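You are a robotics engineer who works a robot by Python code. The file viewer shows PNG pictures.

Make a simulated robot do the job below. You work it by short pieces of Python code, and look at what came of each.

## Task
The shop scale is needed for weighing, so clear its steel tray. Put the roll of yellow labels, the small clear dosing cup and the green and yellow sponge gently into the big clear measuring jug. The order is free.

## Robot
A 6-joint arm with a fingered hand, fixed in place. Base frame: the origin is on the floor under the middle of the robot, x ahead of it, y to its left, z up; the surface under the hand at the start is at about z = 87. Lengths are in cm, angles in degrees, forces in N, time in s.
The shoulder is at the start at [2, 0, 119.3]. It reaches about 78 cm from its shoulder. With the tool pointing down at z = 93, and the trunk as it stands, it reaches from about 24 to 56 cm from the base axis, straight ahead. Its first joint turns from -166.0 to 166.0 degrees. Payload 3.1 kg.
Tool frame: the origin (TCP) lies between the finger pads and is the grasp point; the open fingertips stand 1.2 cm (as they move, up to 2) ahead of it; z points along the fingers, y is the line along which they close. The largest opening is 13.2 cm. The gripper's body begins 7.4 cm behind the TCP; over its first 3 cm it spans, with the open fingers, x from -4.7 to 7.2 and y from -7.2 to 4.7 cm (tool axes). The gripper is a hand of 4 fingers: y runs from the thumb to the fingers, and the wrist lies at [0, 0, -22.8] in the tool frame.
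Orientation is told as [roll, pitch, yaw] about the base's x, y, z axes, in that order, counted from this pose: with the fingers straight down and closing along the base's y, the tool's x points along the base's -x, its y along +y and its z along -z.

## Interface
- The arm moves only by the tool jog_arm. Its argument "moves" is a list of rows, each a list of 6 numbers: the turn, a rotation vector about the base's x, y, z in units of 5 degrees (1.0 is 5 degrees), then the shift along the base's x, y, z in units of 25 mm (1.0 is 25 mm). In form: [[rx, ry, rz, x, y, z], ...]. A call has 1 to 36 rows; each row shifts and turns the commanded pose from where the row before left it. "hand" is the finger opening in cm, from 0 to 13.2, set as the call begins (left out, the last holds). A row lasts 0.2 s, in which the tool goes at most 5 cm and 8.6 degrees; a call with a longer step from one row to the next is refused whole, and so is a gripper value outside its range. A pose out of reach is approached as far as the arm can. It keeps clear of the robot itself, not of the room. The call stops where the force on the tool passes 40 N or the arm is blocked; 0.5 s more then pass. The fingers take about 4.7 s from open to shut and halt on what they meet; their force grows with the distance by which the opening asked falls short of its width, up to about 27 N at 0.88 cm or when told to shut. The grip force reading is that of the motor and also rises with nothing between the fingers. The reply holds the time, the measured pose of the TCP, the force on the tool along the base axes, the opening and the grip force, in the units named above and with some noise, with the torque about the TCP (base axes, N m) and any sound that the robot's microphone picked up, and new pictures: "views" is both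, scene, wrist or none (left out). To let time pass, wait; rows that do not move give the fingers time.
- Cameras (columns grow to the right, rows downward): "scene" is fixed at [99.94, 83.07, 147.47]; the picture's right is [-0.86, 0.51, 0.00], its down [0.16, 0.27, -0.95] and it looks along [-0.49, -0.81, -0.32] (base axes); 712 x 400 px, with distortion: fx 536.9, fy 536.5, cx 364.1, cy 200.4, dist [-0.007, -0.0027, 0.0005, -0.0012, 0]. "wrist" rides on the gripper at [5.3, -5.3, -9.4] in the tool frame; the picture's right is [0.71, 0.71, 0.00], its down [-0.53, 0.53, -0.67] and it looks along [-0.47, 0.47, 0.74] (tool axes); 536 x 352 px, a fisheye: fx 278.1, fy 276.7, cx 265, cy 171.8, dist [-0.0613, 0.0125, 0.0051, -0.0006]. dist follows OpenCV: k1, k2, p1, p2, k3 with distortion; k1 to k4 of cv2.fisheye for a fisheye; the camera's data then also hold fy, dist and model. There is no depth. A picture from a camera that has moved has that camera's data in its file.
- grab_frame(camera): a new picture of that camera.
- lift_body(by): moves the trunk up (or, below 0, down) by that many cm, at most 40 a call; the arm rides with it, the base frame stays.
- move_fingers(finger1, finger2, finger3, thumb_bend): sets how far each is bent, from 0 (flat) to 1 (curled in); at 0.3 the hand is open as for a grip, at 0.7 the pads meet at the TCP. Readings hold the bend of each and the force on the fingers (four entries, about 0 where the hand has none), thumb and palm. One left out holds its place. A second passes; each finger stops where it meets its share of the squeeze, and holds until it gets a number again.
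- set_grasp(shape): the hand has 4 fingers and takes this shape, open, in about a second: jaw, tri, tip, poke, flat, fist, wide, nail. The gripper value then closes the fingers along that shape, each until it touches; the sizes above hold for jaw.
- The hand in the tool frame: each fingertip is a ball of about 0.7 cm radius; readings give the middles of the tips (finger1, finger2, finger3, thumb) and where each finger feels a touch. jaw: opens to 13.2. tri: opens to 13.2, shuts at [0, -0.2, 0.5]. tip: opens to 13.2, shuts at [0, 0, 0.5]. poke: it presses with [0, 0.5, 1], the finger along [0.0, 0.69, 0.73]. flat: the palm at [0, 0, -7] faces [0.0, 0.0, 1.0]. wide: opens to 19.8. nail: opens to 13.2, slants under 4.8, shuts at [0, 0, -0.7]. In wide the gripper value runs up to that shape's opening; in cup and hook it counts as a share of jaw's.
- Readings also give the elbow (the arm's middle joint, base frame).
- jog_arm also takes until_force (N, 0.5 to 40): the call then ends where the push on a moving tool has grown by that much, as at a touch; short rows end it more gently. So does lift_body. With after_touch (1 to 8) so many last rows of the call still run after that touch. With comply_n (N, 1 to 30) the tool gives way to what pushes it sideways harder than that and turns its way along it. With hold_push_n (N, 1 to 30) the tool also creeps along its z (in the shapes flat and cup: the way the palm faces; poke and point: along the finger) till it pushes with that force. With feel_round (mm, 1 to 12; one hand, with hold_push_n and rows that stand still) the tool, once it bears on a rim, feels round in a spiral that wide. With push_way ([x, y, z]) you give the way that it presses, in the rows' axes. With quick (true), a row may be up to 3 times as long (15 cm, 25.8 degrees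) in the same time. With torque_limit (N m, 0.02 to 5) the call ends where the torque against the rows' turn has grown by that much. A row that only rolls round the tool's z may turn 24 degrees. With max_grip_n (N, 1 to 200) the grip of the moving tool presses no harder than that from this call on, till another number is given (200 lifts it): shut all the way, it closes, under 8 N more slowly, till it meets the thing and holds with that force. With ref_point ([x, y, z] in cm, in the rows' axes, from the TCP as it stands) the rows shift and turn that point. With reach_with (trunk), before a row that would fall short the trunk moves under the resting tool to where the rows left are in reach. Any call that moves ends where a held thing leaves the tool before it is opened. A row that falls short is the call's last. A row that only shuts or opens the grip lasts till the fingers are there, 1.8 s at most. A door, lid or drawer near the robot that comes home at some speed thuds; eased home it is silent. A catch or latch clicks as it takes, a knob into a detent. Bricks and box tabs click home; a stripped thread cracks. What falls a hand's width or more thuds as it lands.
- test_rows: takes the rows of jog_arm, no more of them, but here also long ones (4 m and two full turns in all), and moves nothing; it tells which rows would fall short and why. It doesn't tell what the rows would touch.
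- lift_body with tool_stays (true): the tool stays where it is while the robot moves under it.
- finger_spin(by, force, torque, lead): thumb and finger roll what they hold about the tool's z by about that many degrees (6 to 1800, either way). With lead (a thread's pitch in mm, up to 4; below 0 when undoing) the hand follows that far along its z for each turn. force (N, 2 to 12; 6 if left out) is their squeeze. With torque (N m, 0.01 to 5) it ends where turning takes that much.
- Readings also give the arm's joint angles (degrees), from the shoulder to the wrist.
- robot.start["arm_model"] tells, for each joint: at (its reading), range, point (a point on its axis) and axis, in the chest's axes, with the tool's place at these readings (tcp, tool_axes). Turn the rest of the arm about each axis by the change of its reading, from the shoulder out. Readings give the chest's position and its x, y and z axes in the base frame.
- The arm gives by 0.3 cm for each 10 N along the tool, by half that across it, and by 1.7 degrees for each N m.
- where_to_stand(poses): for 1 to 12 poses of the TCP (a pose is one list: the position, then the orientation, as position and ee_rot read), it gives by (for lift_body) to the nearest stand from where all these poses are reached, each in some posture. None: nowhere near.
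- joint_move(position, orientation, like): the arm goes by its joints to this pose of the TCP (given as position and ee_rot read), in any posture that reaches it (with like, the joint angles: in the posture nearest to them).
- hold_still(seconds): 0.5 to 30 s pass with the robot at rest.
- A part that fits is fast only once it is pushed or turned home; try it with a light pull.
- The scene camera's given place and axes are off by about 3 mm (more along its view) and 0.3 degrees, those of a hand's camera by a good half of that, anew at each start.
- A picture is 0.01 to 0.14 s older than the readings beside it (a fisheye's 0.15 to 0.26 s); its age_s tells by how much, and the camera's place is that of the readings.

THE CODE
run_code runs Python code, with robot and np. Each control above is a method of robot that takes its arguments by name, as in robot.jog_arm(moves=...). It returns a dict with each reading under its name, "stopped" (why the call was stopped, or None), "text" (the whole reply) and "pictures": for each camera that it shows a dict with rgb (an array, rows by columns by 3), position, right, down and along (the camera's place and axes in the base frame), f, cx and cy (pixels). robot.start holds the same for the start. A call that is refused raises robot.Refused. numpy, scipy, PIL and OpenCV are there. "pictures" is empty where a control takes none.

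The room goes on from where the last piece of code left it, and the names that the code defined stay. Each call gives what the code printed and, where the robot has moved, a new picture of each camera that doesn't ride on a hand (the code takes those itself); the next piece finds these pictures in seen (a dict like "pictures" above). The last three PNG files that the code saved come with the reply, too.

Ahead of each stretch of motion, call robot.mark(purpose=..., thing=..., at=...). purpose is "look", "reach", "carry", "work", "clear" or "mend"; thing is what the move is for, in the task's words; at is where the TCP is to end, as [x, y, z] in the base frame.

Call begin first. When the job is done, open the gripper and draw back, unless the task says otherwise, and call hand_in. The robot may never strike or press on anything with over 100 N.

Request:
begin()

```text
The code runs in /workdir/runs/start0.
t: 0.0
position: [40.57, -19.72, 122.45]
ee_rot: [0.0, -0.1, 0.0]
force: [0.6, 0.2, -0.5]
wrist_torque: [0.03, -0.01, -0.01]
finger_gap: 13.18
grasp_force: 0.0
shape: jaw
bend: [0.3, 0.3, 0.3, 0.3]
finger forces: [0.0, 0.0, 0.0, 0.1, 0.1, 0.0]
fingertips: [[7.23, -0.03, 0.55], [-0.02, 7.18, 0.53], [-7.18, -0.02, 0.43], [0.0, -7.3, 0.53]]
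joint angles: [27.2, 28.9, 0.0, 60.6, 0.0, 90.5, -117.2]
elbow: [16.28, -7.59, 141.49]
trunk travel left (down, up): [-31.7, 6.8]
chest position: [0.19, -0.07, 119.36]
chest axes: [[1.0, -0.0002, -0.0011], [0.0002, 1.0, -0.0002], [0.0011, 0.0002, 1.0]]
at 0 s; pictures: scene
```

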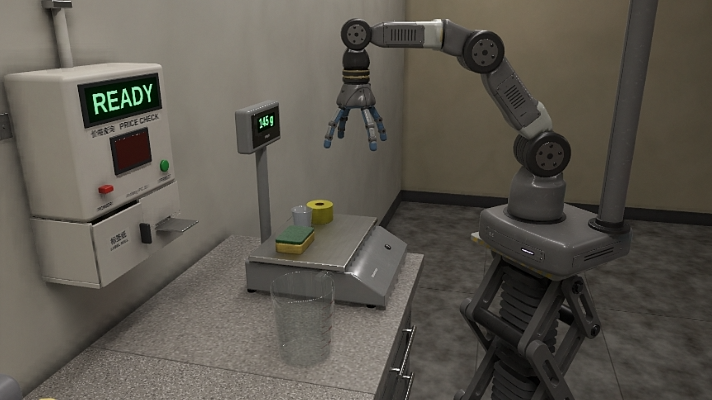

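```python
from PIL import Image
import cv2
print(robot.start.keys())
print(robot.start['arm_model'])
s=robot.grab_frame(camera='scene'); w=robot.grab_frame(camera='wrist')
print(s.keys())
S0=s['pictures']['scene']; W0=w['pictures']['wrist']
for p in (S0,W0):
    print({k:v for k,v in p.items() if k!='rgb'})
def save(p,name,box=None,k=2):
    im=Image.fromarray(np.asarray(p['rgb'] if isinstance(p,dict) else p).astype(np.uint8))
    if box: im=im.crop(box)
    im=im.resize((int(im.width*k),int(im.height*k)),Image.LANCZOS); im.save(name)
save(S0,'s.png',(220,170,440,390),5)
save(W0,'w.png',None,2.5)
```

```text
dict_keys(['stopped', 'text', 't', 'position', 'ee_rot', 'force', 'wrist_torque', 'finger_gap', 'grasp_force', 'shape', 'bend', 'finger forces', 'fingertips', 'joint angles', 'elbow', 'trunk travel left (down, up)', 'chest position', 'chest axes', 'pictures', 'arm_model'])
{'at': [27.2, 28.91, 0.0, 60.57, 0.0, 90.53, -117.16], 'range': [[-164.0, 164.0], [-84.0, 118.0], [0.0, 0.0], [2.0, 147.0], [-164.0, 164.0], [-115.0, 115.0], [-172.0, 172.0]], 'point': [[1.89, -0.02, -15.04], [1.87, -0.03, 0.07], [5.4, -1.85, 7.29], [16.27, -7.45, 22.51], [23.93, -11.39, 25.96], [40.28, -19.79, 26.14], [40.29, -19.79, 19.14]], 'axis': [[0.0011, 0.0002, -1.0], [0.4571, 0.8894, 0.0007], [0.0, 0.0, 0.0], [0.4571, 0.8894, 0.0007], [0.8894, -0.457, 0.01], [0.4571, 0.8894, 0.0007], [0.001, 0.0002, -1.0]], 'slides': [False, False, False, False, False, False, False], 'tcp': [40.3, -19.78, 3.35], 'tool_axes': [[-1.0, 0.0006, -0.001], [0.0006, 1.0, 0.0002], [0.001, 0.0002, -1.0]]}
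dict_keys(['stopped', 'text', 'taken', 'pictures'])
{'position': array([ 99.94,  83.07, 147.47]), 'right': array([-0.8577,  0.5142,  0.    ]), 'down': array([ 0.1636,  0.2728, -0.948 ]), 'along': array([-0.4875, -0.8131, -0.3181]), 'f': 536.9, 'cx': 364.1, 'cy': 200.4, 'fy': 536.5, 'dist': array([-0.007 , -0.0027,  0.0005, -0.0012,  0.    ]), 'model': 'radial', 'age_s': 0.1}
{'position': array([ 35.28, -25.16, 131.98]), 'right': array([-0.7057,  0.7085,  0.002 ]), 'down': array([0.5287, 0.5246, 0.6672]), 'along': array([ 0.4718,  0.4719, -0.7449]), 'f': 278.1, 'cx': 265.0, 'cy': 171.8, 'fy': 276.7, 'dist': array([-0.0613,  0.0125,  0.0051, -0.0006]), 'model': 'fisheye', 'age_s': 0.18}
at 0 s; pictures: s.png, w.png
```

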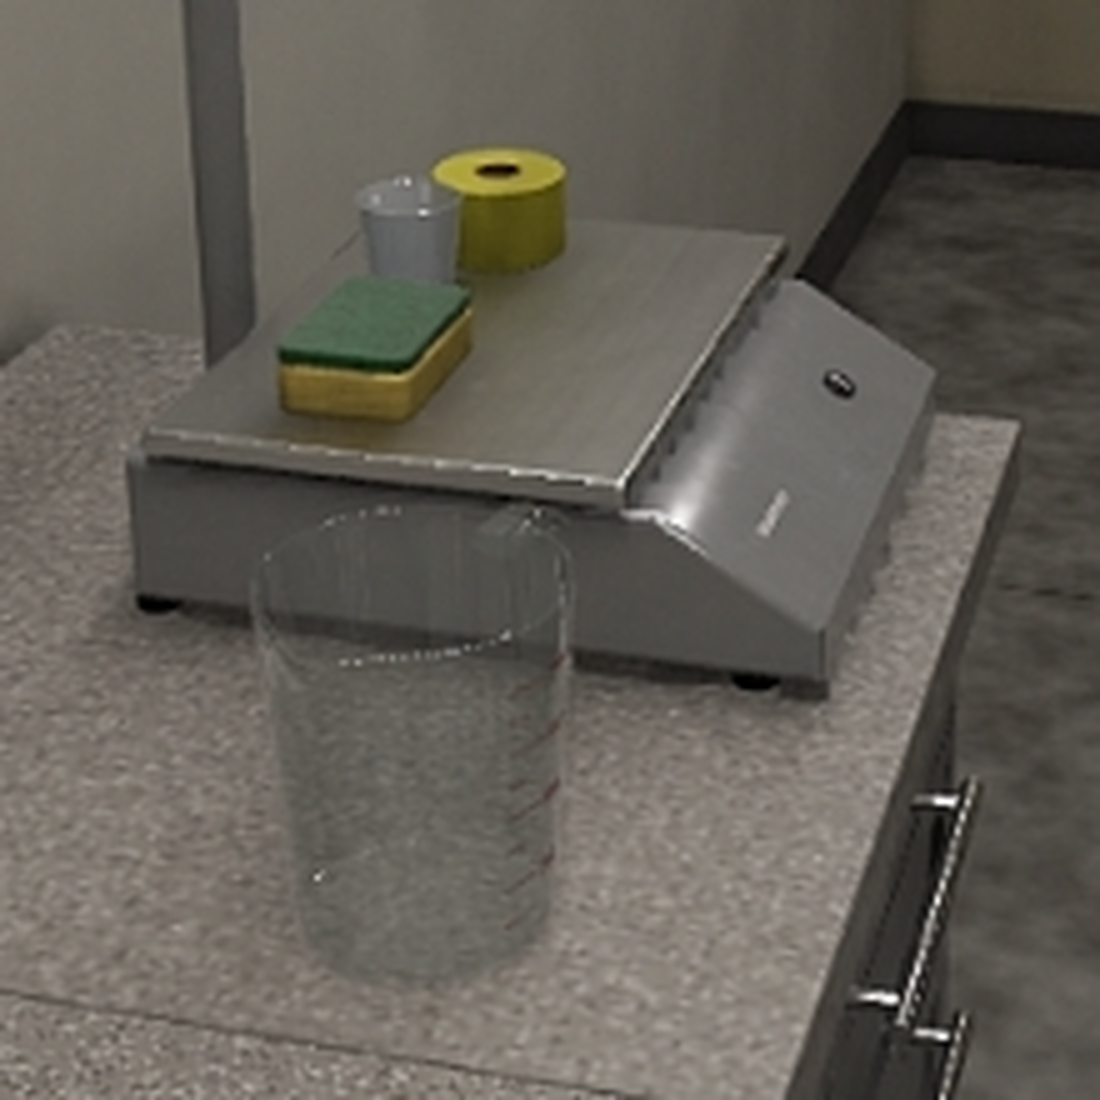

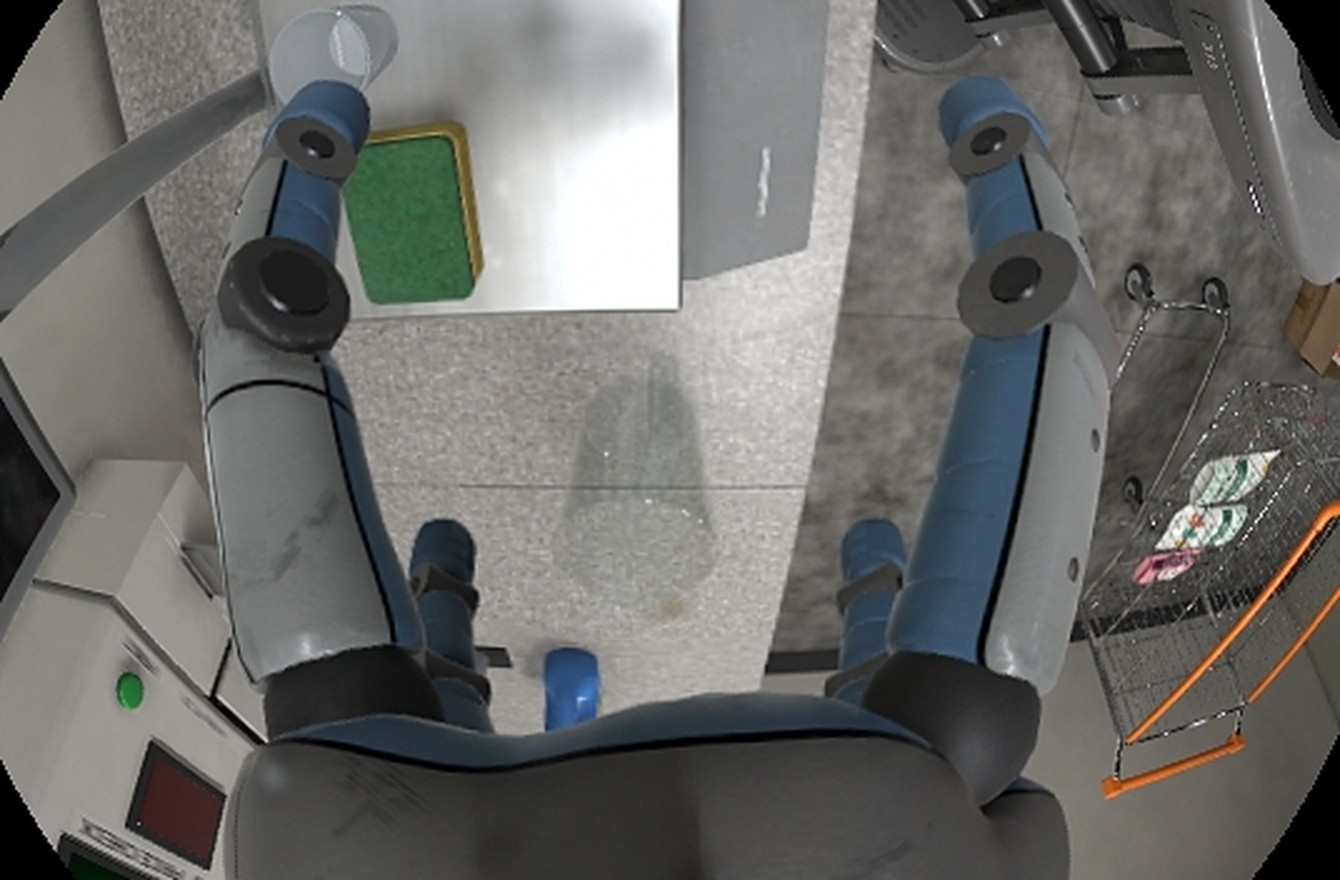

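```python
def avg(cam,n=12):
    ps=[robot.grab_frame(camera=cam)['pictures'][cam] for _ in range(n)]
    p=dict(ps[-1]); p['rgb']=np.mean([q['rgb'].astype(float) for q in ps],0)
    for k in ('position','right','down','along'): p[k]=np.mean([q[k] for q in ps],0)
    return p
def ray(p,u,v):
    K=np.array([[p['f'],0,p['cx']],[0,p['fy'],p['cy']],[0,0,1.]])
    pt=np.array([[[u,v]]],float)
    if p['model']=='fisheye': x,y=cv2.fisheye.undistortPoints(pt,K,np.array(p['dist'],float))[0,0]
    else: x,y=cv2.undistortPoints(pt,K,np.array(p['dist'],float))[0,0]
    d=x*p['right']+y*p['down']+p['along']; return np.array(p['position']),d/np.linalg.norm(d)
def proj(p,X):
    X=np.atleast_2d(np.array(X,float))-p['position']
    C=np.stack([X@p['right'],X@p['down'],X@p['along']],1)
    K=np.array([[p['f'],0,p['cx']],[0,p['fy'],p['cy']],[0,0,1.]])
    if p['model']=='fisheye':
        r=np.hypot(C[:,0],C[:,1]); th=np.arctan2(r,C[:,2]); k=p['dist']
        td=th*(1+k[0]*th**2+k[1]*th**4+k[2]*th**6+k[3]*th**8)
        return np.stack([p['f']*td*C[:,0]/r+p['cx'],p['fy']*td*C[:,1]/r+p['cy']],1)
    return cv2.projectPoints(C.reshape(-1,1,3),np.zeros(3),np.zeros(3),K,np.array(p['dist'],float))[0][:,0]
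def atz(p,u,v,z):
    o,d=ray(p,u,v); return o+d*(z-o[2])/d[2]
def tri(*obs):
    A=np.zeros((3,3));b=np.zeros(3);R=[]
    for p,u,v in obs:
        o,d=ray(p,u,v);M=np.eye(3)-np.outer(d,d);A+=M;b+=M@o;R.append((o,M))
    X=np.linalg.solve(A,b); return X.round(2),[round(float(np.linalg.norm(M@(X-o))),2) for o,M in R]
from PIL import ImageDraw
def zoom(p,name,box,k,curves=(),gain=None,step=10):
    a=np.asarray(p['rgb'],float)[box[1]:box[3],box[0]:box[2]]
    if gain: a=(a-gain[0])*255/(gain[1]-gain[0])
    im=Image.fromarray(a.clip(0,255).astype(np.uint8)).resize((int((box[2]-box[0])*k),int((box[3]-box[1])*k)),Image.BICUBIC)
    d=ImageDraw.Draw(im)
    for u in range((box[0]//step+1)*step,box[2],step):
        x=(u-box[0]+.5)*k; d.line([x,0,x,8],fill='red'); d.text((x-8,9),str(u),fill='red')
    for v in range((box[1]//step+1)*step,box[3],step):
        y=(v-box[1]+.5)*k; d.line([0,y,8,y],fill='red'); d.text((10,y-5),str(v),fill='red')
    for c in curves:
        q=(proj(p,c)-np.array(box[:2])+.5)*k
        for x,y in q: d.ellipse([x-1,y-1,x+1,y+1],fill='magenta')
    im.save(name)
S0=avg('scene');W0=avg('wrist')
zoom(S0,'a.png',(265,190,345,260),14)
zoom(S0,'b.png',(255,260,350,380),10,gain=(50,170))
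zoom(W0,'c.png',(90,0,330,260),5)
f=lambda x,y:(220+x/5-.5,170+y/5-.5)
g=lambda x,y:(x/2.5-.5,y/2.5-.5)
print('tray corner',tri((S0,*f(622,484)),(W0,*g(679,309))))
print('scale corner',tri((S0,*f(826,630)),(W0,*g(806,247))))
```

```text
tray corner (array([49.74, -9.28, 97.28]), [0.09, 0.09])
scale corner (array([42.81, -3.88, 90.77]), [0.19, 0.19])
at 0 s; pictures: a.png, b.png, c.png
```

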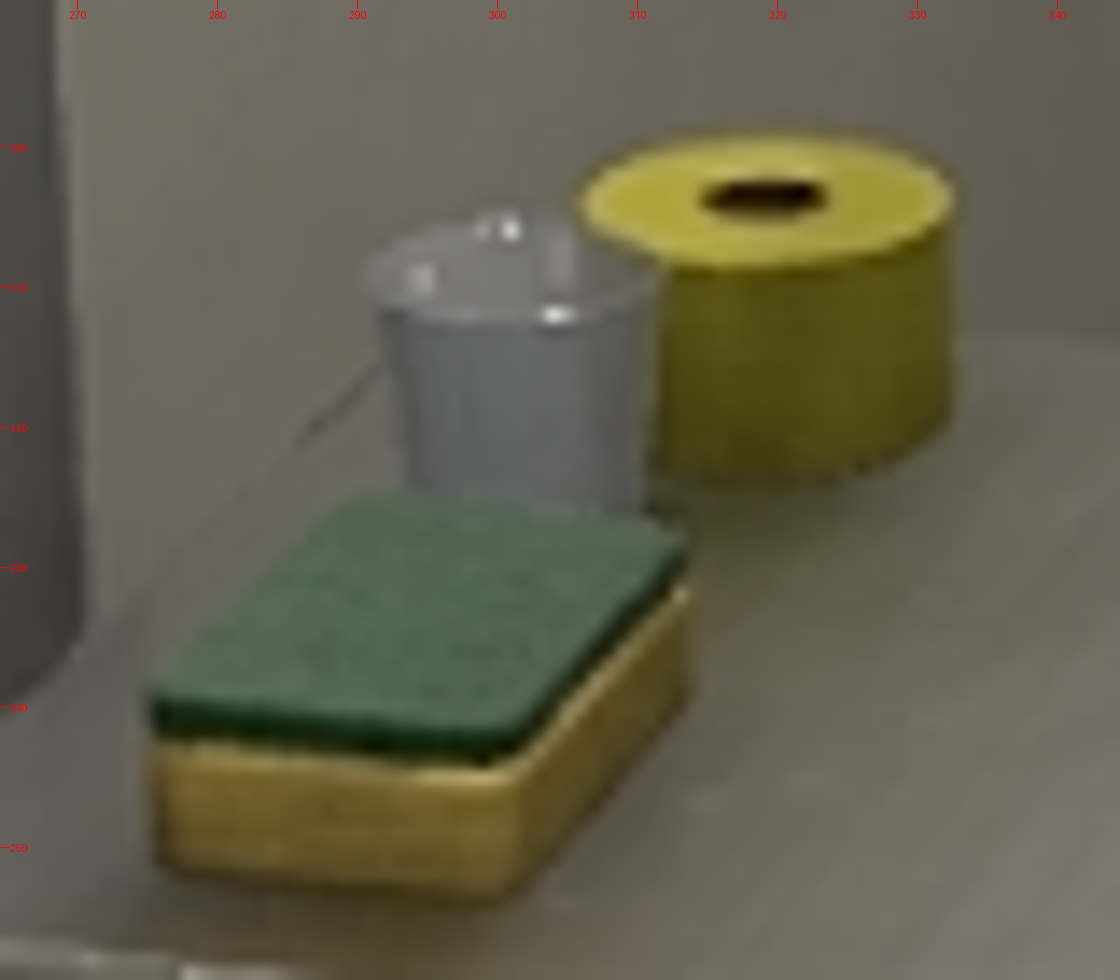

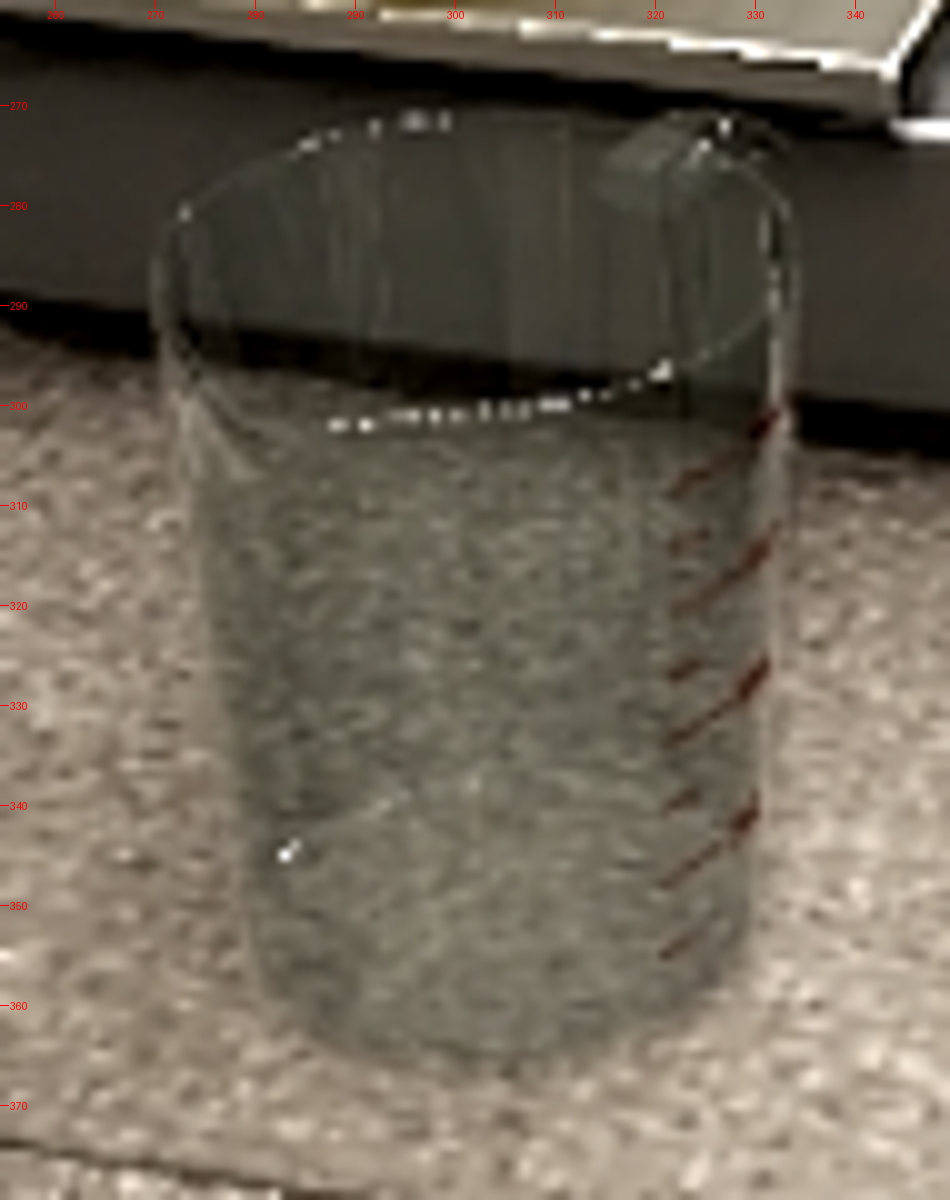

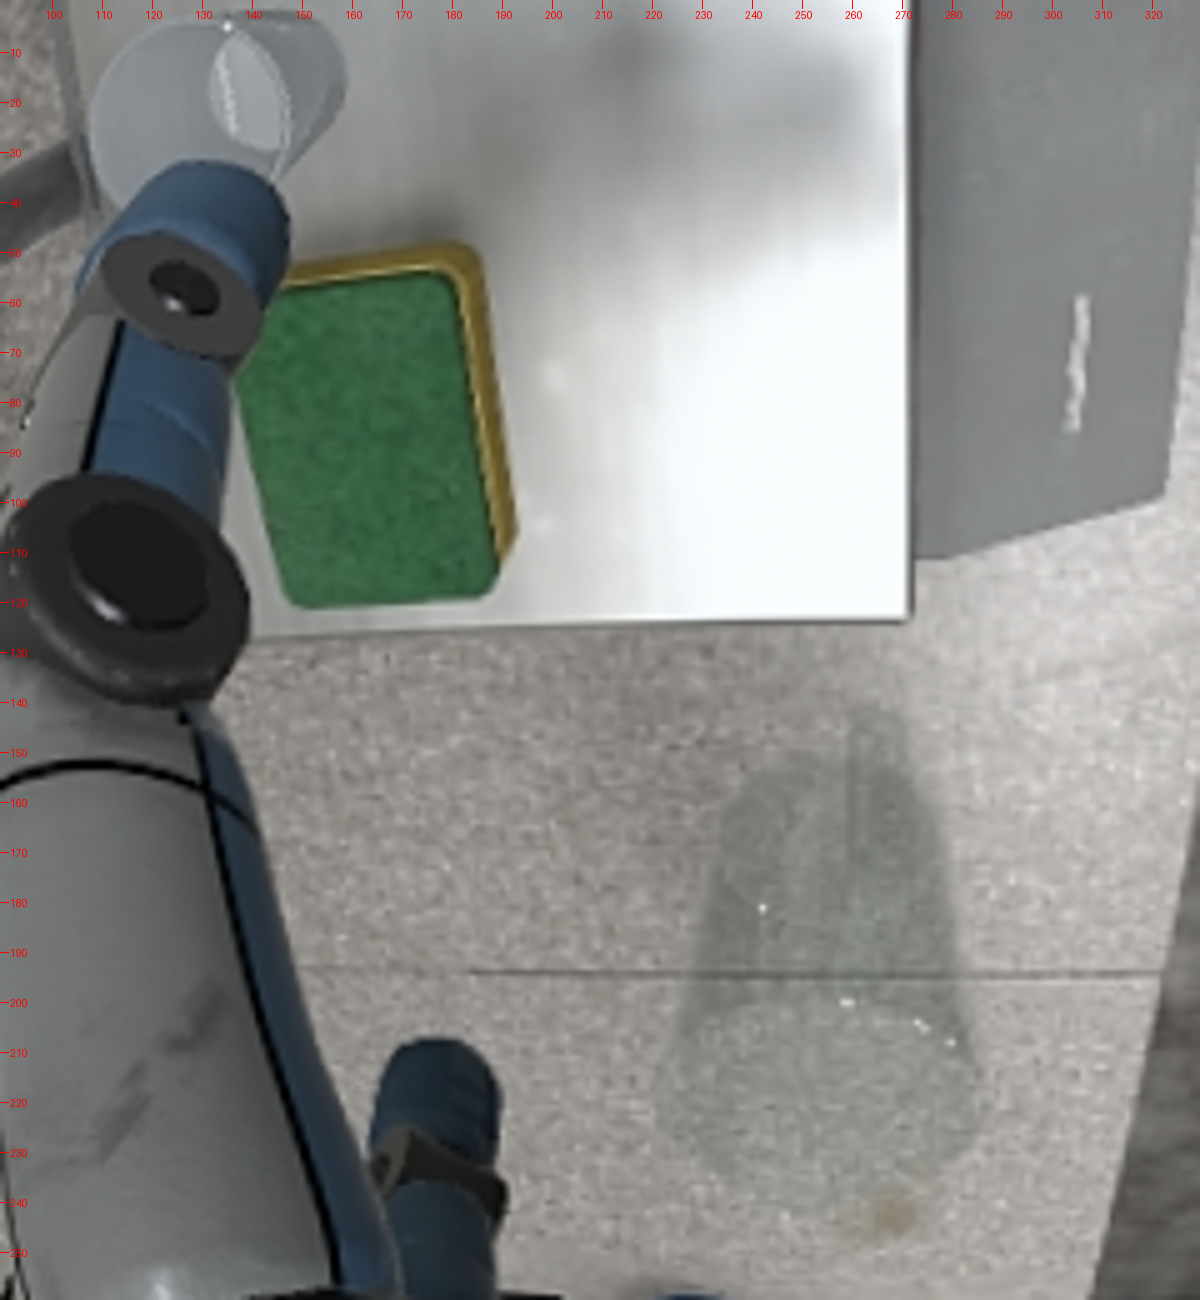

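```python
from scipy.optimize import least_squares
A=lambda x,y:(265+x/14-.5,190+y/14-.5)
B=lambda x,y:(255+x/10-.5,260+y/10-.5)
C=lambda x,y:(90+x/5-.5,y/5-.5)
def circ(x,y,z,r,n=90):
    t=np.linspace(0,2*np.pi,n,endpoint=False); return np.stack([x+r*np.cos(t),y+r*np.sin(t),z+0*t],1)
def fitc(obs,x0,fixz=None):
    def res(q):
        z=q[2] if fixz is None else fixz
        return [np.linalg.norm(atz(p,u,v,z)[:2]-q[:2])-q[3] for p,(u,v) in obs]+[0 if fixz is None else q[2]-fixz]
    r=least_squares(res,x0); return r.x.round(2),np.abs(r.fun).max().round(2)
jr=fitc([(S0,B(*q)) for q in [(155,275),(185,213),(305,146),(415,121),(700,160),(778,260),(775,300),(662,371),(550,405),(440,414),(340,425),(185,370)]]+[(W0,C(*q)) for q in [(848,1002),(920,1023),(951,1042),(987,1110),(655,1110),(740,1012),(940,1175),(700,1172)]],[63,10,102,6])
print('jug rim',jr)
jb=fitc([(S0,B(*q)) for q in [(255,960),(285,1020),(370,1065),(500,1078),(620,1050),(720,995),(752,920)]]+[(W0,C(*q)) for q in [(722,830),(755,778),(810,762),(915,785),(938,830)]],[63,10,87,6])
print('jug bottom',jb)
cr=fitc([(S0,A(*q)) for q in [(362,275),(400,310),(480,322),(555,316),(630,297),(662,265),(510,215),(420,230)]]+[(W0,C(*q)) for q in [(88,130),(110,70),(170,28),(228,25),(275,70),(290,130),(105,200)]],[48,-32,101,2])
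print('cup rim',cr)
print('cup bottom',fitc([(W0,C(*q)) for q in [(346,75),(330,30),(280,10),(335,115),(280,148),(235,130),(210,75)]],[48,-32,97,2],97.3))
print('sponge corners')
for a,c in [((515,738),(500,595)),((135,700),(288,612)),((700,525),(452,266))]:
    print(tri((S0,*A(*a)),(W0,*C(*c))))
for z in (100,100.3,100.6):
    print(z,[atz(S0,*A(*a),z).round(2) for a in [(515,738),(135,700),(700,525),(345,490)]],[atz(W0,*C(*c),z).round(2) for c in [(500,595),(288,612),(452,266)]])
print('roll bottom', fitc([(S0,A(*q)) for q in [(660,475),(760,487),(860,473),(920,450),(953,415)]],[41,-36,97,3],97.3))
for z in (101,101.5,102,102.5):
    print('roll top',fitc([(S0,A(*q)) for q in [(580,205),(640,155),(770,135),(890,150),(955,198),(890,250),(770,268),(660,252)]],[41,-36,101,3],z))
print('tray', [atz(S0,*f(*q),97.3).round(1) for q in [(622,484),(143,432),(783,236),(385,212)]])
print('post', tri((S0,268,245),(W0,*g(262,90))), )
```

```text
jug rim (array([ 64.58,   1.37, 101.39,   5.89]), np.float64(0.42))
jug bottom (array([66.14,  3.23, 84.23,  5.14]), np.float64(3.49))
cup rim (array([ 48.84, -33.04, 103.08,   2.73]), np.float64(0.31))
cup bottom (array([ 48.85, -33.37,  97.3 ,   1.98]), np.float64(0.08))
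sponge corners
(array([ 55.23, -19.17, 100.58]), [0.23, 0.23])
(array([ 59.85, -23.63, 100.65]), [0.21, 0.21])
(array([ 48.61, -25.88, 100.59]), [0.14, 0.14])
100 [array([ 54.59, -20.11, 100.  ]), array([ 59.24, -24.75, 100.  ]), array([ 47.91, -27.07, 100.  ]), array([ 52.5 , -31.78, 100.  ])] [array([ 55.84, -19.17, 100.  ]), array([ 60.6, -23.7, 100. ]), array([ 49.  , -25.97, 100.  ])]
100.3 [array([ 54.88, -19.46, 100.3 ]), array([ 59.5 , -24.07, 100.3 ]), array([ 48.24, -26.37, 100.3 ]), array([ 52.8 , -31.06, 100.3 ])] [array([ 55.65, -19.22, 100.3 ]), array([ 60.36, -23.71, 100.3 ]), array([ 48.87, -25.96, 100.3 ])]
100.6 [array([ 55.16, -18.81, 100.6 ]), array([ 59.75, -23.38, 100.6 ]), array([ 48.56, -25.68, 100.6 ]), array([ 53.1 , -30.33, 100.6 ])] [array([ 55.45, -19.28, 100.6 ]), array([ 60.13, -23.73, 100.6 ]), array([ 48.74, -25.95, 100.6 ])]
roll bottom (array([ 41.44, -37.64,  97.3 ,   3.48]), np.float64(0.09))
roll top (array([ 40.39, -39.44, 101.  ,   3.73]), np.float64(0.23))
roll top (array([ 41.03, -38.12, 101.5 ,   3.69]), np.float64(0.23))
roll top (array([ 41.67, -36.8 , 102.  ,   3.65]), np.float64(0.23))
roll top (array([ 42.31, -35.49, 102.5 ,   3.61]), np.float64(0.22))
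tray [array([49.7, -9.2, 97.3]), array([ 65.5, -24.9,  97.3]), array([ 27.4, -31.7,  97.3]), array([ 44.2, -46.2,  97.3])]
post (array([ 56.46, -38.03,  93.46]), [0.58, 0.58])
at 0 s; pictures: none, as the robot has not moved
```

```python
for z in (86,87,88):
    print(z,fitc([(S0,B(*q)) for q in [(255,960),(285,1020),(370,1065),(500,1078),(620,1050),(720,995),(752,920),(288,852),(400,798)]],[63,0,87,6],z),
      fitc([(W0,C(*q)) for q in [(712,870),(722,830),(755,778),(810,762),(915,785),(938,830),(762,908)]],[63,0,87,6],z))
cv=[circ(64.58,1.37,101.39,5.89),circ(64.58,1.37,87,5.2)]
zoom(S0,'b.png',(255,260,350,380),10,cv,gain=(50,170))
zoom(W0,'c.png',(200,130,310,260),9,cv,gain=(110,220))
zoom(W0,'d.png',(200,130,310,260),9,gain=(110,220))
```

```text
86 (array([63.54, -0.22, 86.  ,  4.97]), np.float64(0.16)) (array([65.38,  1.89, 86.  ,  5.  ]), np.float64(0.42))
87 (array([64.13,  1.13, 87.  ,  4.89]), np.float64(0.16)) (array([64.72,  1.31, 87.  ,  4.89]), np.float64(0.41))
88 (array([64.73,  2.49, 88.  ,  4.81]), np.float64(0.16)) (array([64.07,  0.72, 88.  ,  4.78]), np.float64(0.4))
at 0 s; pictures: b.png, c.png, d.png
```

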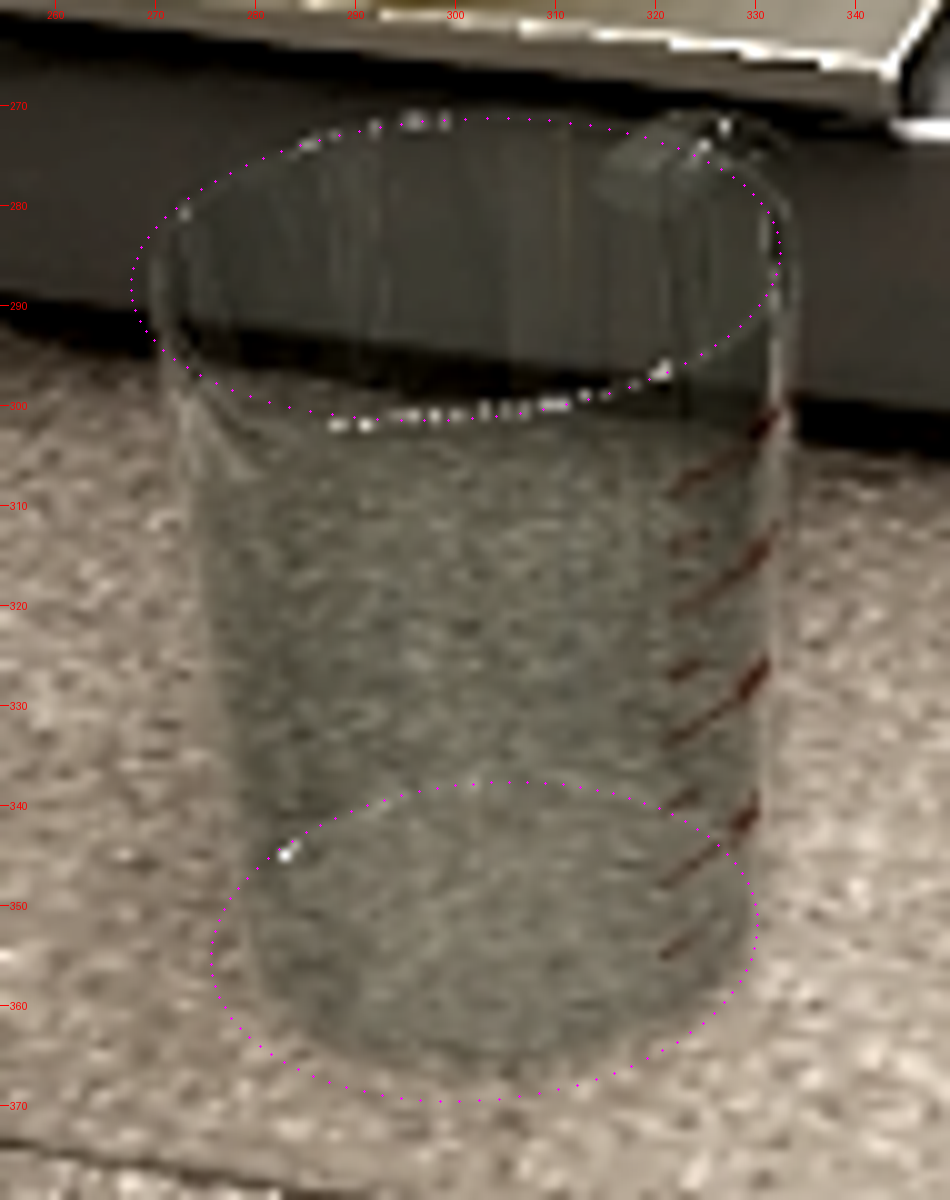

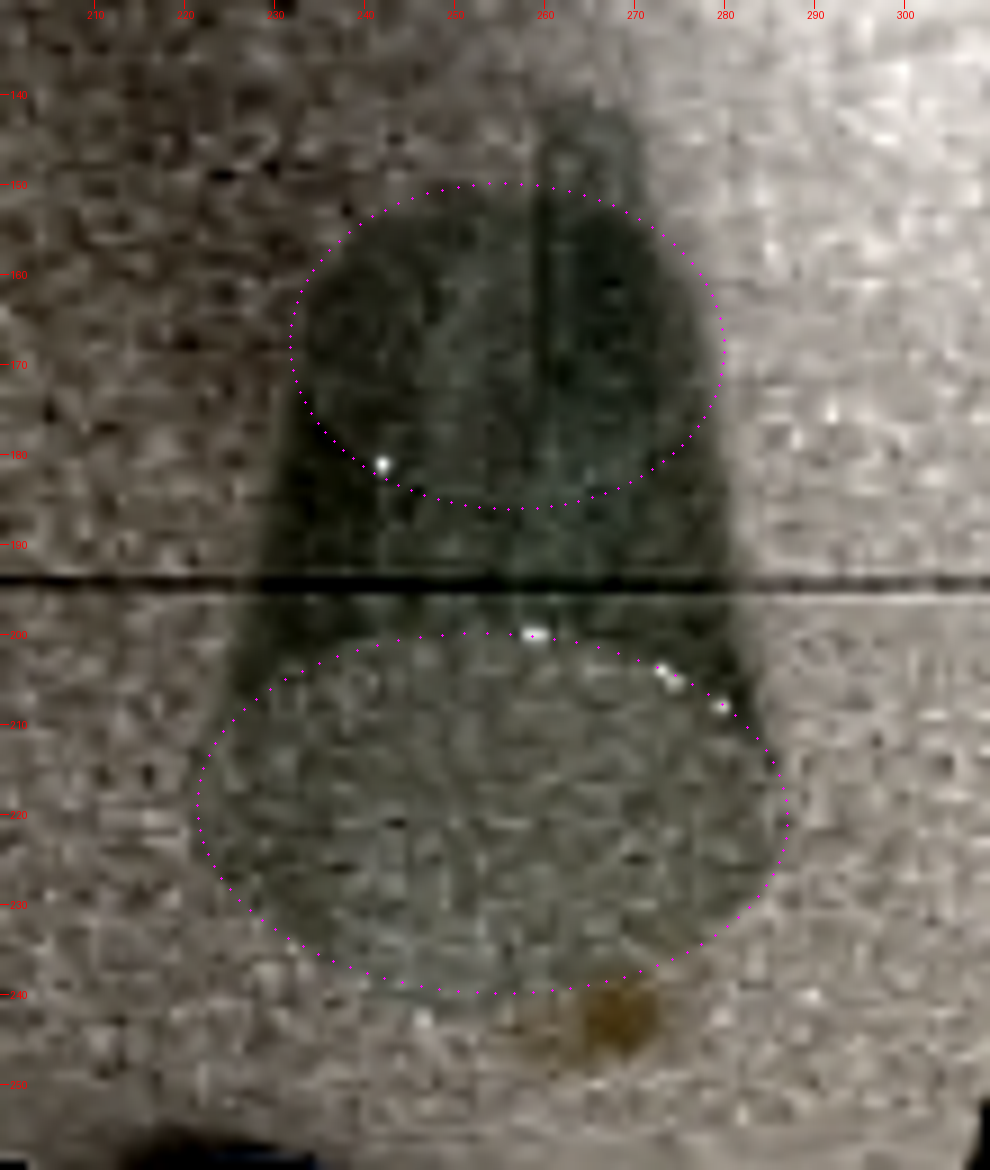

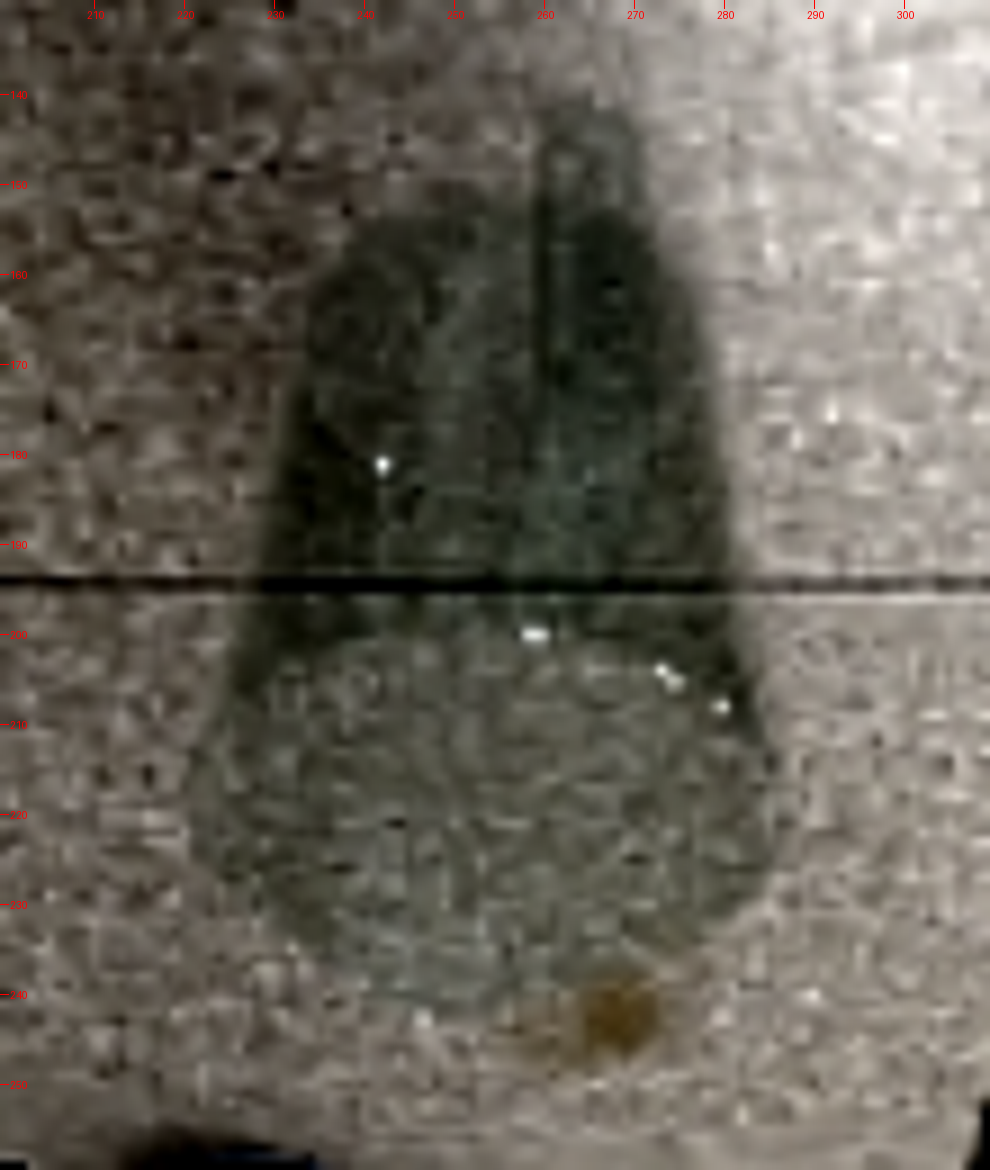

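```python
from scipy.spatial.transform import Rotation as Rot
R0=np.diag([-1.,1,-1])
def Rof(e): return Rot.from_euler('xyz',e,degrees=True).as_matrix()@R0
def eof(R): return Rot.from_matrix(R@R0.T).as_euler('xyz',degrees=True)
st=robot.start
P=np.array(st['position']);R=Rof(st['ee_rot'])
T=lambda X:np.atleast_2d(X)@R.T+P
cv=[T(circ(0,0,-7.4,4.4,40)),T(circ(0,0,-11.4,4.4,40)),T(st['fingertips']),T([5.3,-5.3,-9.4])]
zoom(S0,'a.png',(315,55,400,160),11,cv)
zoom(S0,'b.png',(315,55,400,160),11,gain=(0,170))
zoom(W0,'c.png',(60,0,480,352),3,step=20)
for tilt in (0,10,15,18,20,22,25):
    for x in (56,57,60,61,62,63,64,65,66):
        r=robot.where_to_stand(poses=[[x,1.3,96,0,-tilt,0]])
        print(tilt,x,r['text'][:60].replace('\n',' '),end=' | ')
    print()
```

```text
0 56 by: None | 0 57 by: None | 0 60 by: None | 0 61 by: None | 0 62 by: None | 0 63 by: None | 0 64 by: None | 0 65 by: None | 0 66 by: None | 
10 56 by: 0.0 | 10 57 by: 0.0 | 10 60 by: None | 10 61 by: None | 10 62 by: None | 10 63 by: None | 10 64 by: None | 10 65 by: None | 10 66 by: None | 
15 56 by: 0.0 | 15 57 by: 0.0 | 15 60 by: 0.0 | 15 61 by: None | 15 62 by: None | 15 63 by: None | 15 64 by: None | 15 65 by: None | 15 66 by: None | 
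18 56 by: 0.0 | 18 57 by: 0.0 | 18 60 by: 0.0 | 18 61 by: 0.0 | 18 62 by: None | 18 63 by: None | 18 64 by: None | 18 65 by: None | 18 66 by: None | 
20 56 by: 0.0 | 20 57 by: 0.0 | 20 60 by: 0.0 | 20 61 by: 0.0 | 20 62 by: None | 20 63 by: None | 20 64 by: None | 20 65 by: None | 20 66 by: None | 
22 56 by: 0.0 | 22 57 by: 0.0 | 22 60 by: 0.0 | 22 61 by: 0.0 | 22 62 by: 0.0 | 22 63 by: None | 22 64 by: None | 22 65 by: None | 22 66 by: None | 
25 56 by: 0.0 | 25 57 by: 0.0 | 25 60 by: 0.0 | 25 61 by: 0.0 | 25 62 by: 0.0 | 25 63 by: 0.0 | 25 64 by: None | 25 65 by: None | 25 66 by: None |
at 0 s; pictures: scene, a.png, b.png, c.png
```

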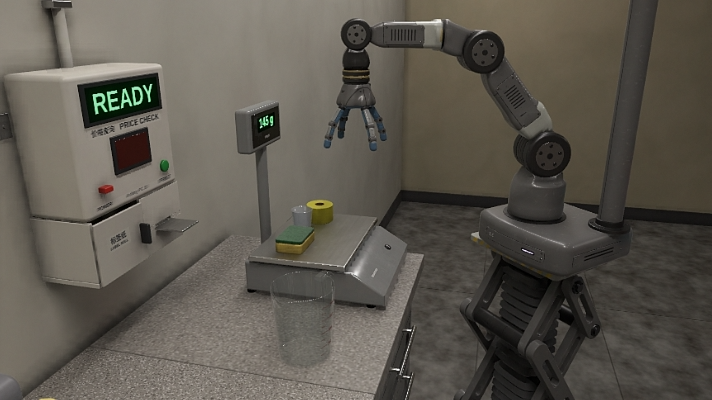

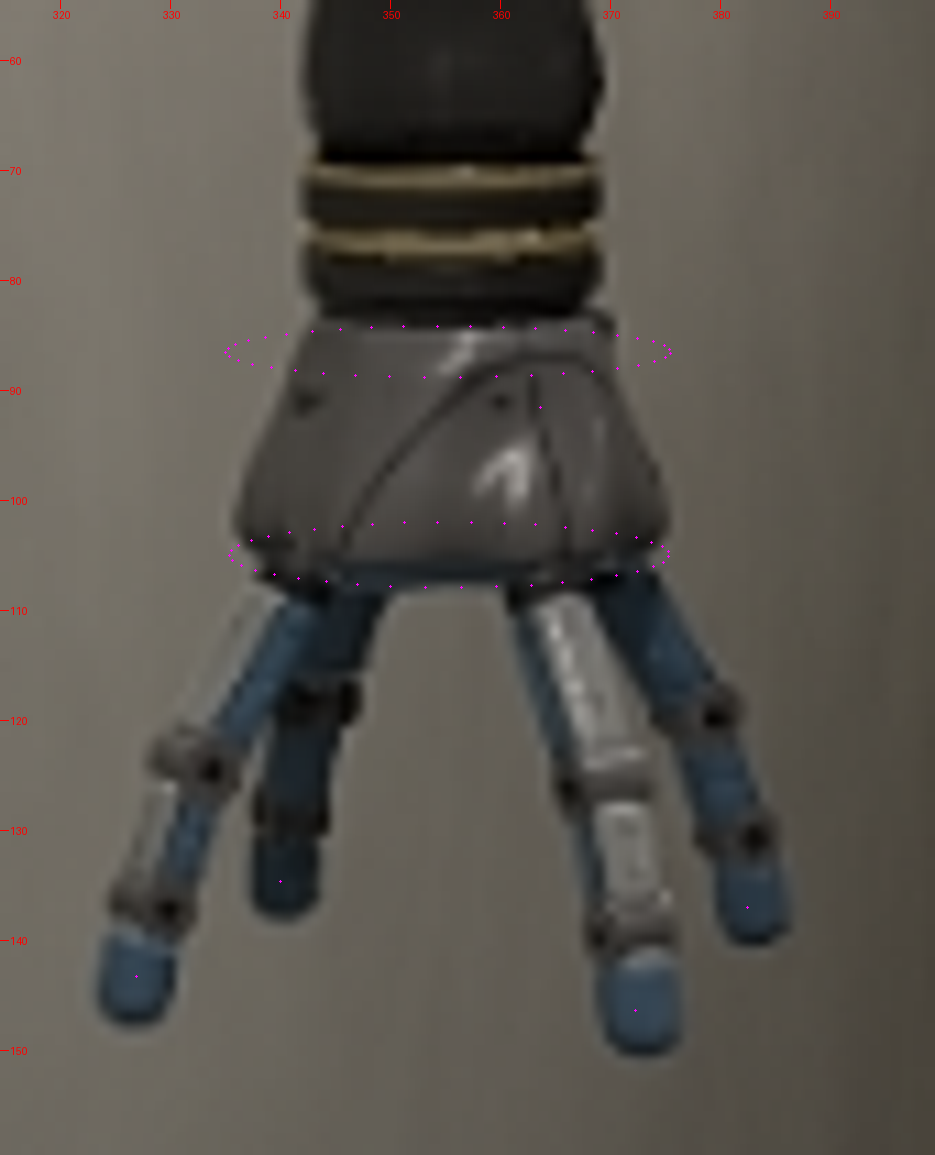

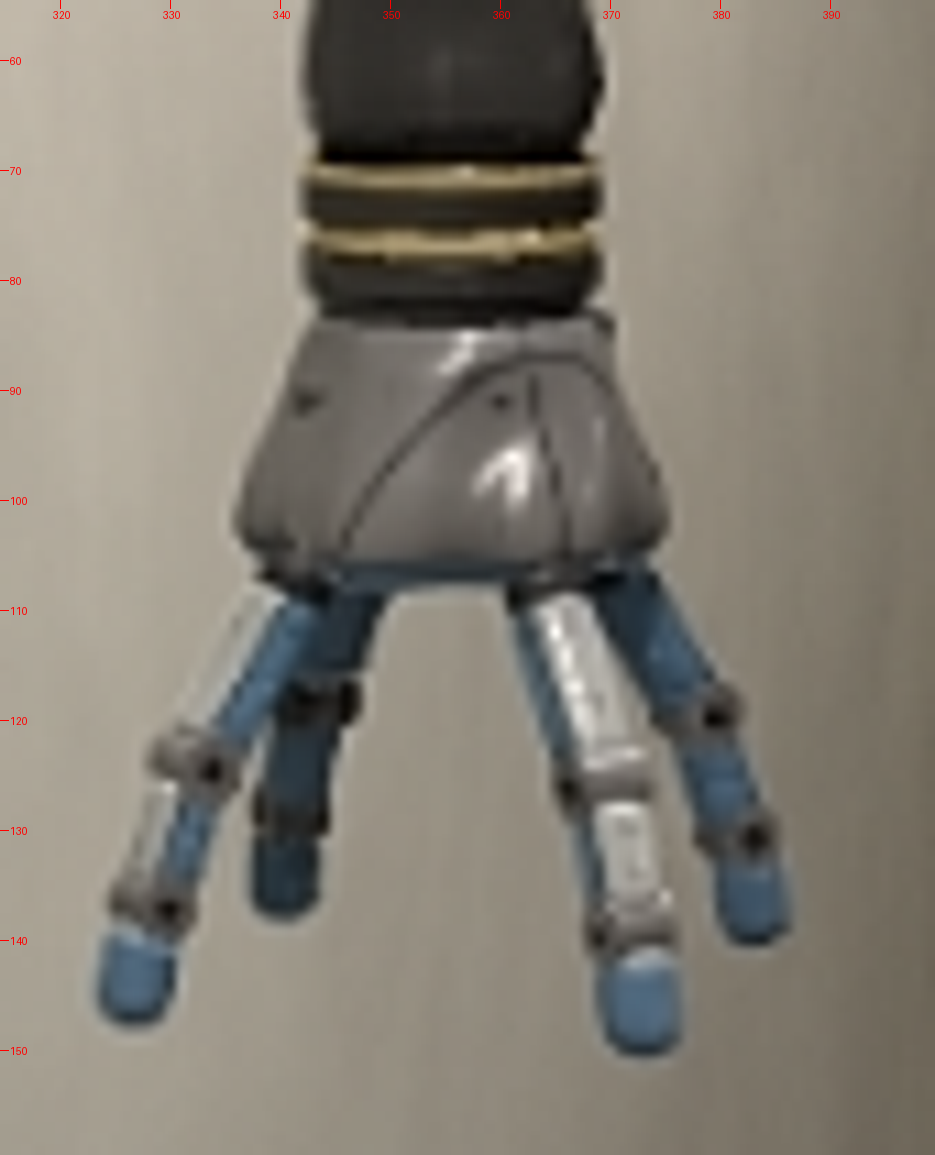

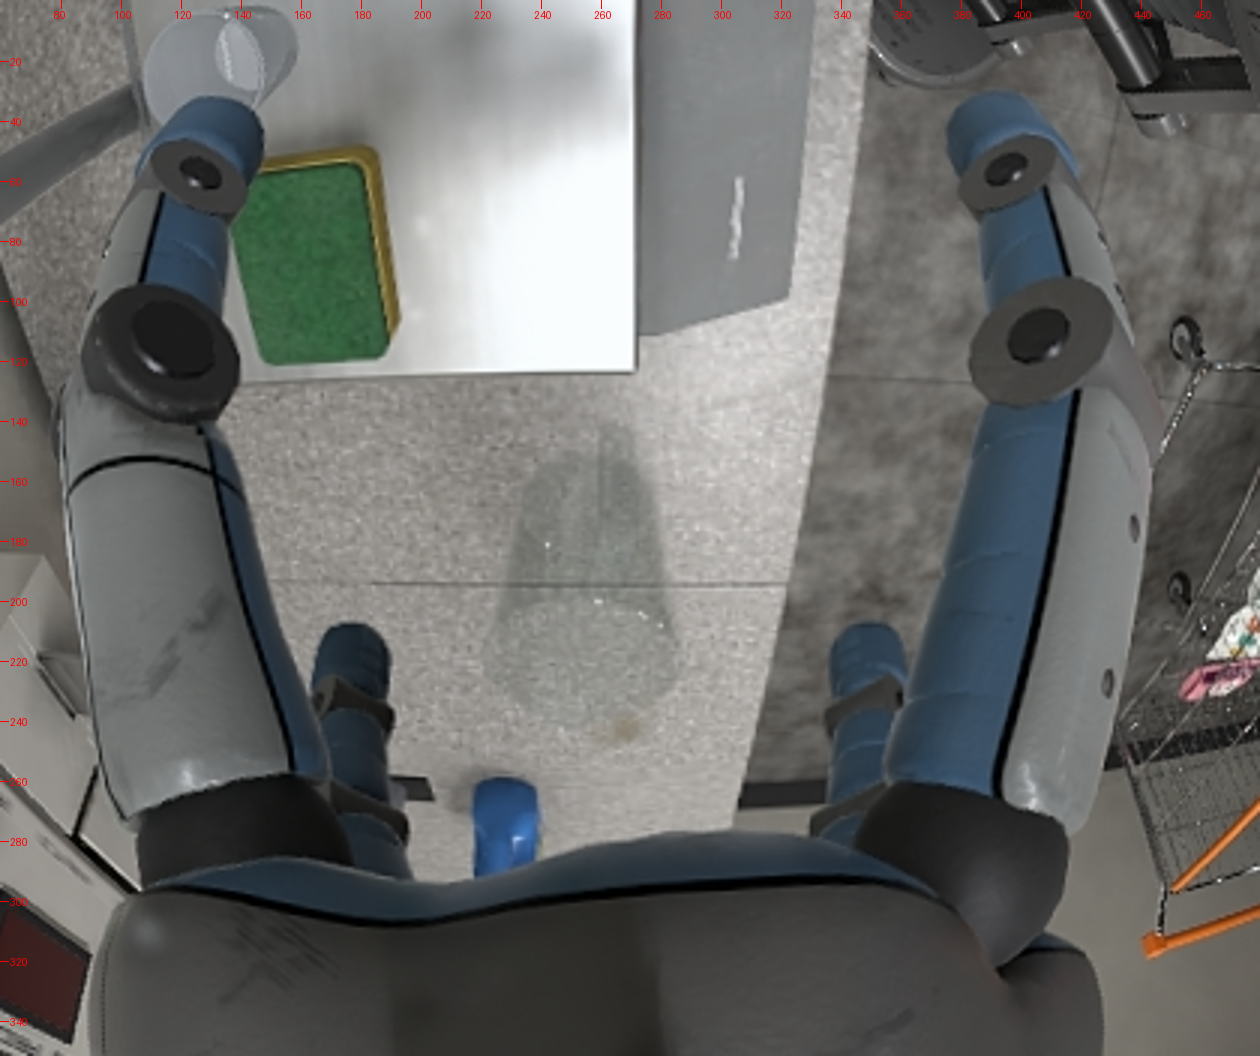

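```python
def row(P0,Ra,P1,Rb):
    return list(Rot.from_matrix(Rb@Ra.T).as_rotvec(degrees=True)/5)+list((np.array(P1)-P0)/2.5)
for tilt,x,z in [(0,56,96),(0,56.5,96),(0,57,96),(0,58,96),(10,60,96),(10,60.5,96),(10,61,96),(20,64,97),(20,64.5,97),(20,65,97)]:
    r=robot.test_rows(moves=[row(P,R,[x,1.3,z],Rof([0,-tilt,0]))])
    print(tilt,x,z,'wrist',round(x-22.8*np.sin(np.radians(tilt)),2),r['text'])
print(r.keys())
# finger joints in the tool frame
D=lambda x,y:(60+x/3-.5,y/3-.5)
for q in [(1005,168),(1038,335)]:
    o,d=ray(W0,*D(*q)); o=(o-P)@R; d=d@R
    for y in (-0.7,-0.85,-1.0): print(q,(o+d*(y-o[1])/d[1]).round(2))
E=lambda x,y:(315+x/11-.5,55+y/11-.5)
for q in [(170,910),(212,770),(315,580)]:
    o,d=ray(S0,*E(*q)); o=(o-P)@R; d=d@R
    print(q,(o+d*(0.85-o[1])/d[1]).round(2))
```

```text
0 56 96 wrist 56.0 every row is in reach
fingertips at the last pose, as now bent (base frame): [[48.7, 1.3, 95.6], [55.9, 8.5, 95.6], [63.1, 1.3, 95.6], [55.9, -6.0, 95.6]]
0 56.5 96 wrist 56.5 every row is in reach
fingertips at the last pose, as now bent (base frame): [[49.2, 1.3, 95.6], [56.4, 8.5, 95.6], [63.6, 1.3, 95.6], [56.4, -6.0, 95.6]]
0 57 96 wrist 57.0 every row is in reach
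fingertips at the last pose, as now bent (base frame): [[49.7, 1.3, 95.6], [56.9, 8.5, 95.6], [64.1, 1.3, 95.6], [56.9, -6.0, 95.6]]
0 58 96 wrist 58.0 would fall short: row 1 (row 1: the arm is stretched; short by 2.0 cm and 0.0 degrees; no clear posture reaches the last pose from here; it does with the tool turned by [0.0, -15.0, 0.0] degrees about the base axes; with reach_with the robot looks for a place from which the rows are in reach)
fingertips at the last pose, as now bent (base frame): [[50.7, 1.3, 95.6], [57.9, 8.5, 95.6], [65.1, 1.3, 95.6], [57.9, -6.0, 95.6]]
10 60 96 wrist 56.04 every row is in reach
fingertips at the last pose, as now bent (base frame): [[52.9, 1.3, 94.4], [60.0, 8.5, 95.6], [67.0, 1.3, 96.8], [59.9, -6.0, 95.6]]
10 60.5 96 wrist 56.54 every row is in reach
fingertips at the last pose, as now bent (base frame): [[53.4, 1.3, 94.4], [60.5, 8.5, 95.6], [67.5, 1.3, 96.8], [60.4, -6.0, 95.6]]
10 61 96 wrist 57.04 every row is in reach
fingertips at the last pose, as now bent (base frame): [[53.9, 1.3, 94.4], [61.0, 8.5, 95.6], [68.0, 1.3, 96.8], [60.9, -6.0, 95.6]]
20 64 97 wrist 56.2 every row is in reach
fingertips at the last pose, as now bent (base frame): [[57.3, 1.3, 94.2], [64.0, 8.5, 96.6], [70.8, 1.3, 99.1], [64.0, -6.0, 96.6]]
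20 64.5 97 wrist 56.7 every row is in reach
fingertips at the last pose, as now bent (base frame): [[57.8, 1.3, 94.2], [64.5, 8.5, 96.6], [71.3, 1.3, 99.1], [64.5, -6.0, 96.6]]
20 65 97 wrist 57.2 would fall short: row 1 (row 1: the arm is stretched; short by 0.7 cm and 0.0 degrees; no clear posture reaches the last pose from here; it does with the tool turned by [0.0, -15.0, 0.0] degrees about the base axes; with reach_with the robot looks for a place from which the rows are in reach)
fingertips at the last pose, as now bent (base frame): [[58.3, 1.3, 94.2], [65.0, 8.5, 96.6], [71.8, 1.3, 99.1], [65.0, -6.0, 96.6]]
dict_keys(['stopped', 'text', 'would fall short', 'fingertips at the last pose, as now bent (base frame)', 'pictures'])
(1005, 168) [ 6.74 -0.7  -1.06]
(1005, 168) [ 6.69 -0.85 -1.33]
(1005, 168) [ 6.65 -1.   -1.6 ]
(1038, 335) [ 5.71 -0.7  -3.78]
(1038, 335) [ 5.69 -0.85 -3.96]
(1038, 335) [ 5.68 -1.   -4.14]
(170, 910) [-6.86  0.85 -1.04]
(212, 770) [-5.88  0.85 -3.72]
(315, 580) [-3.53  0.85 -7.26]
at 0 s; pictures: scene
```

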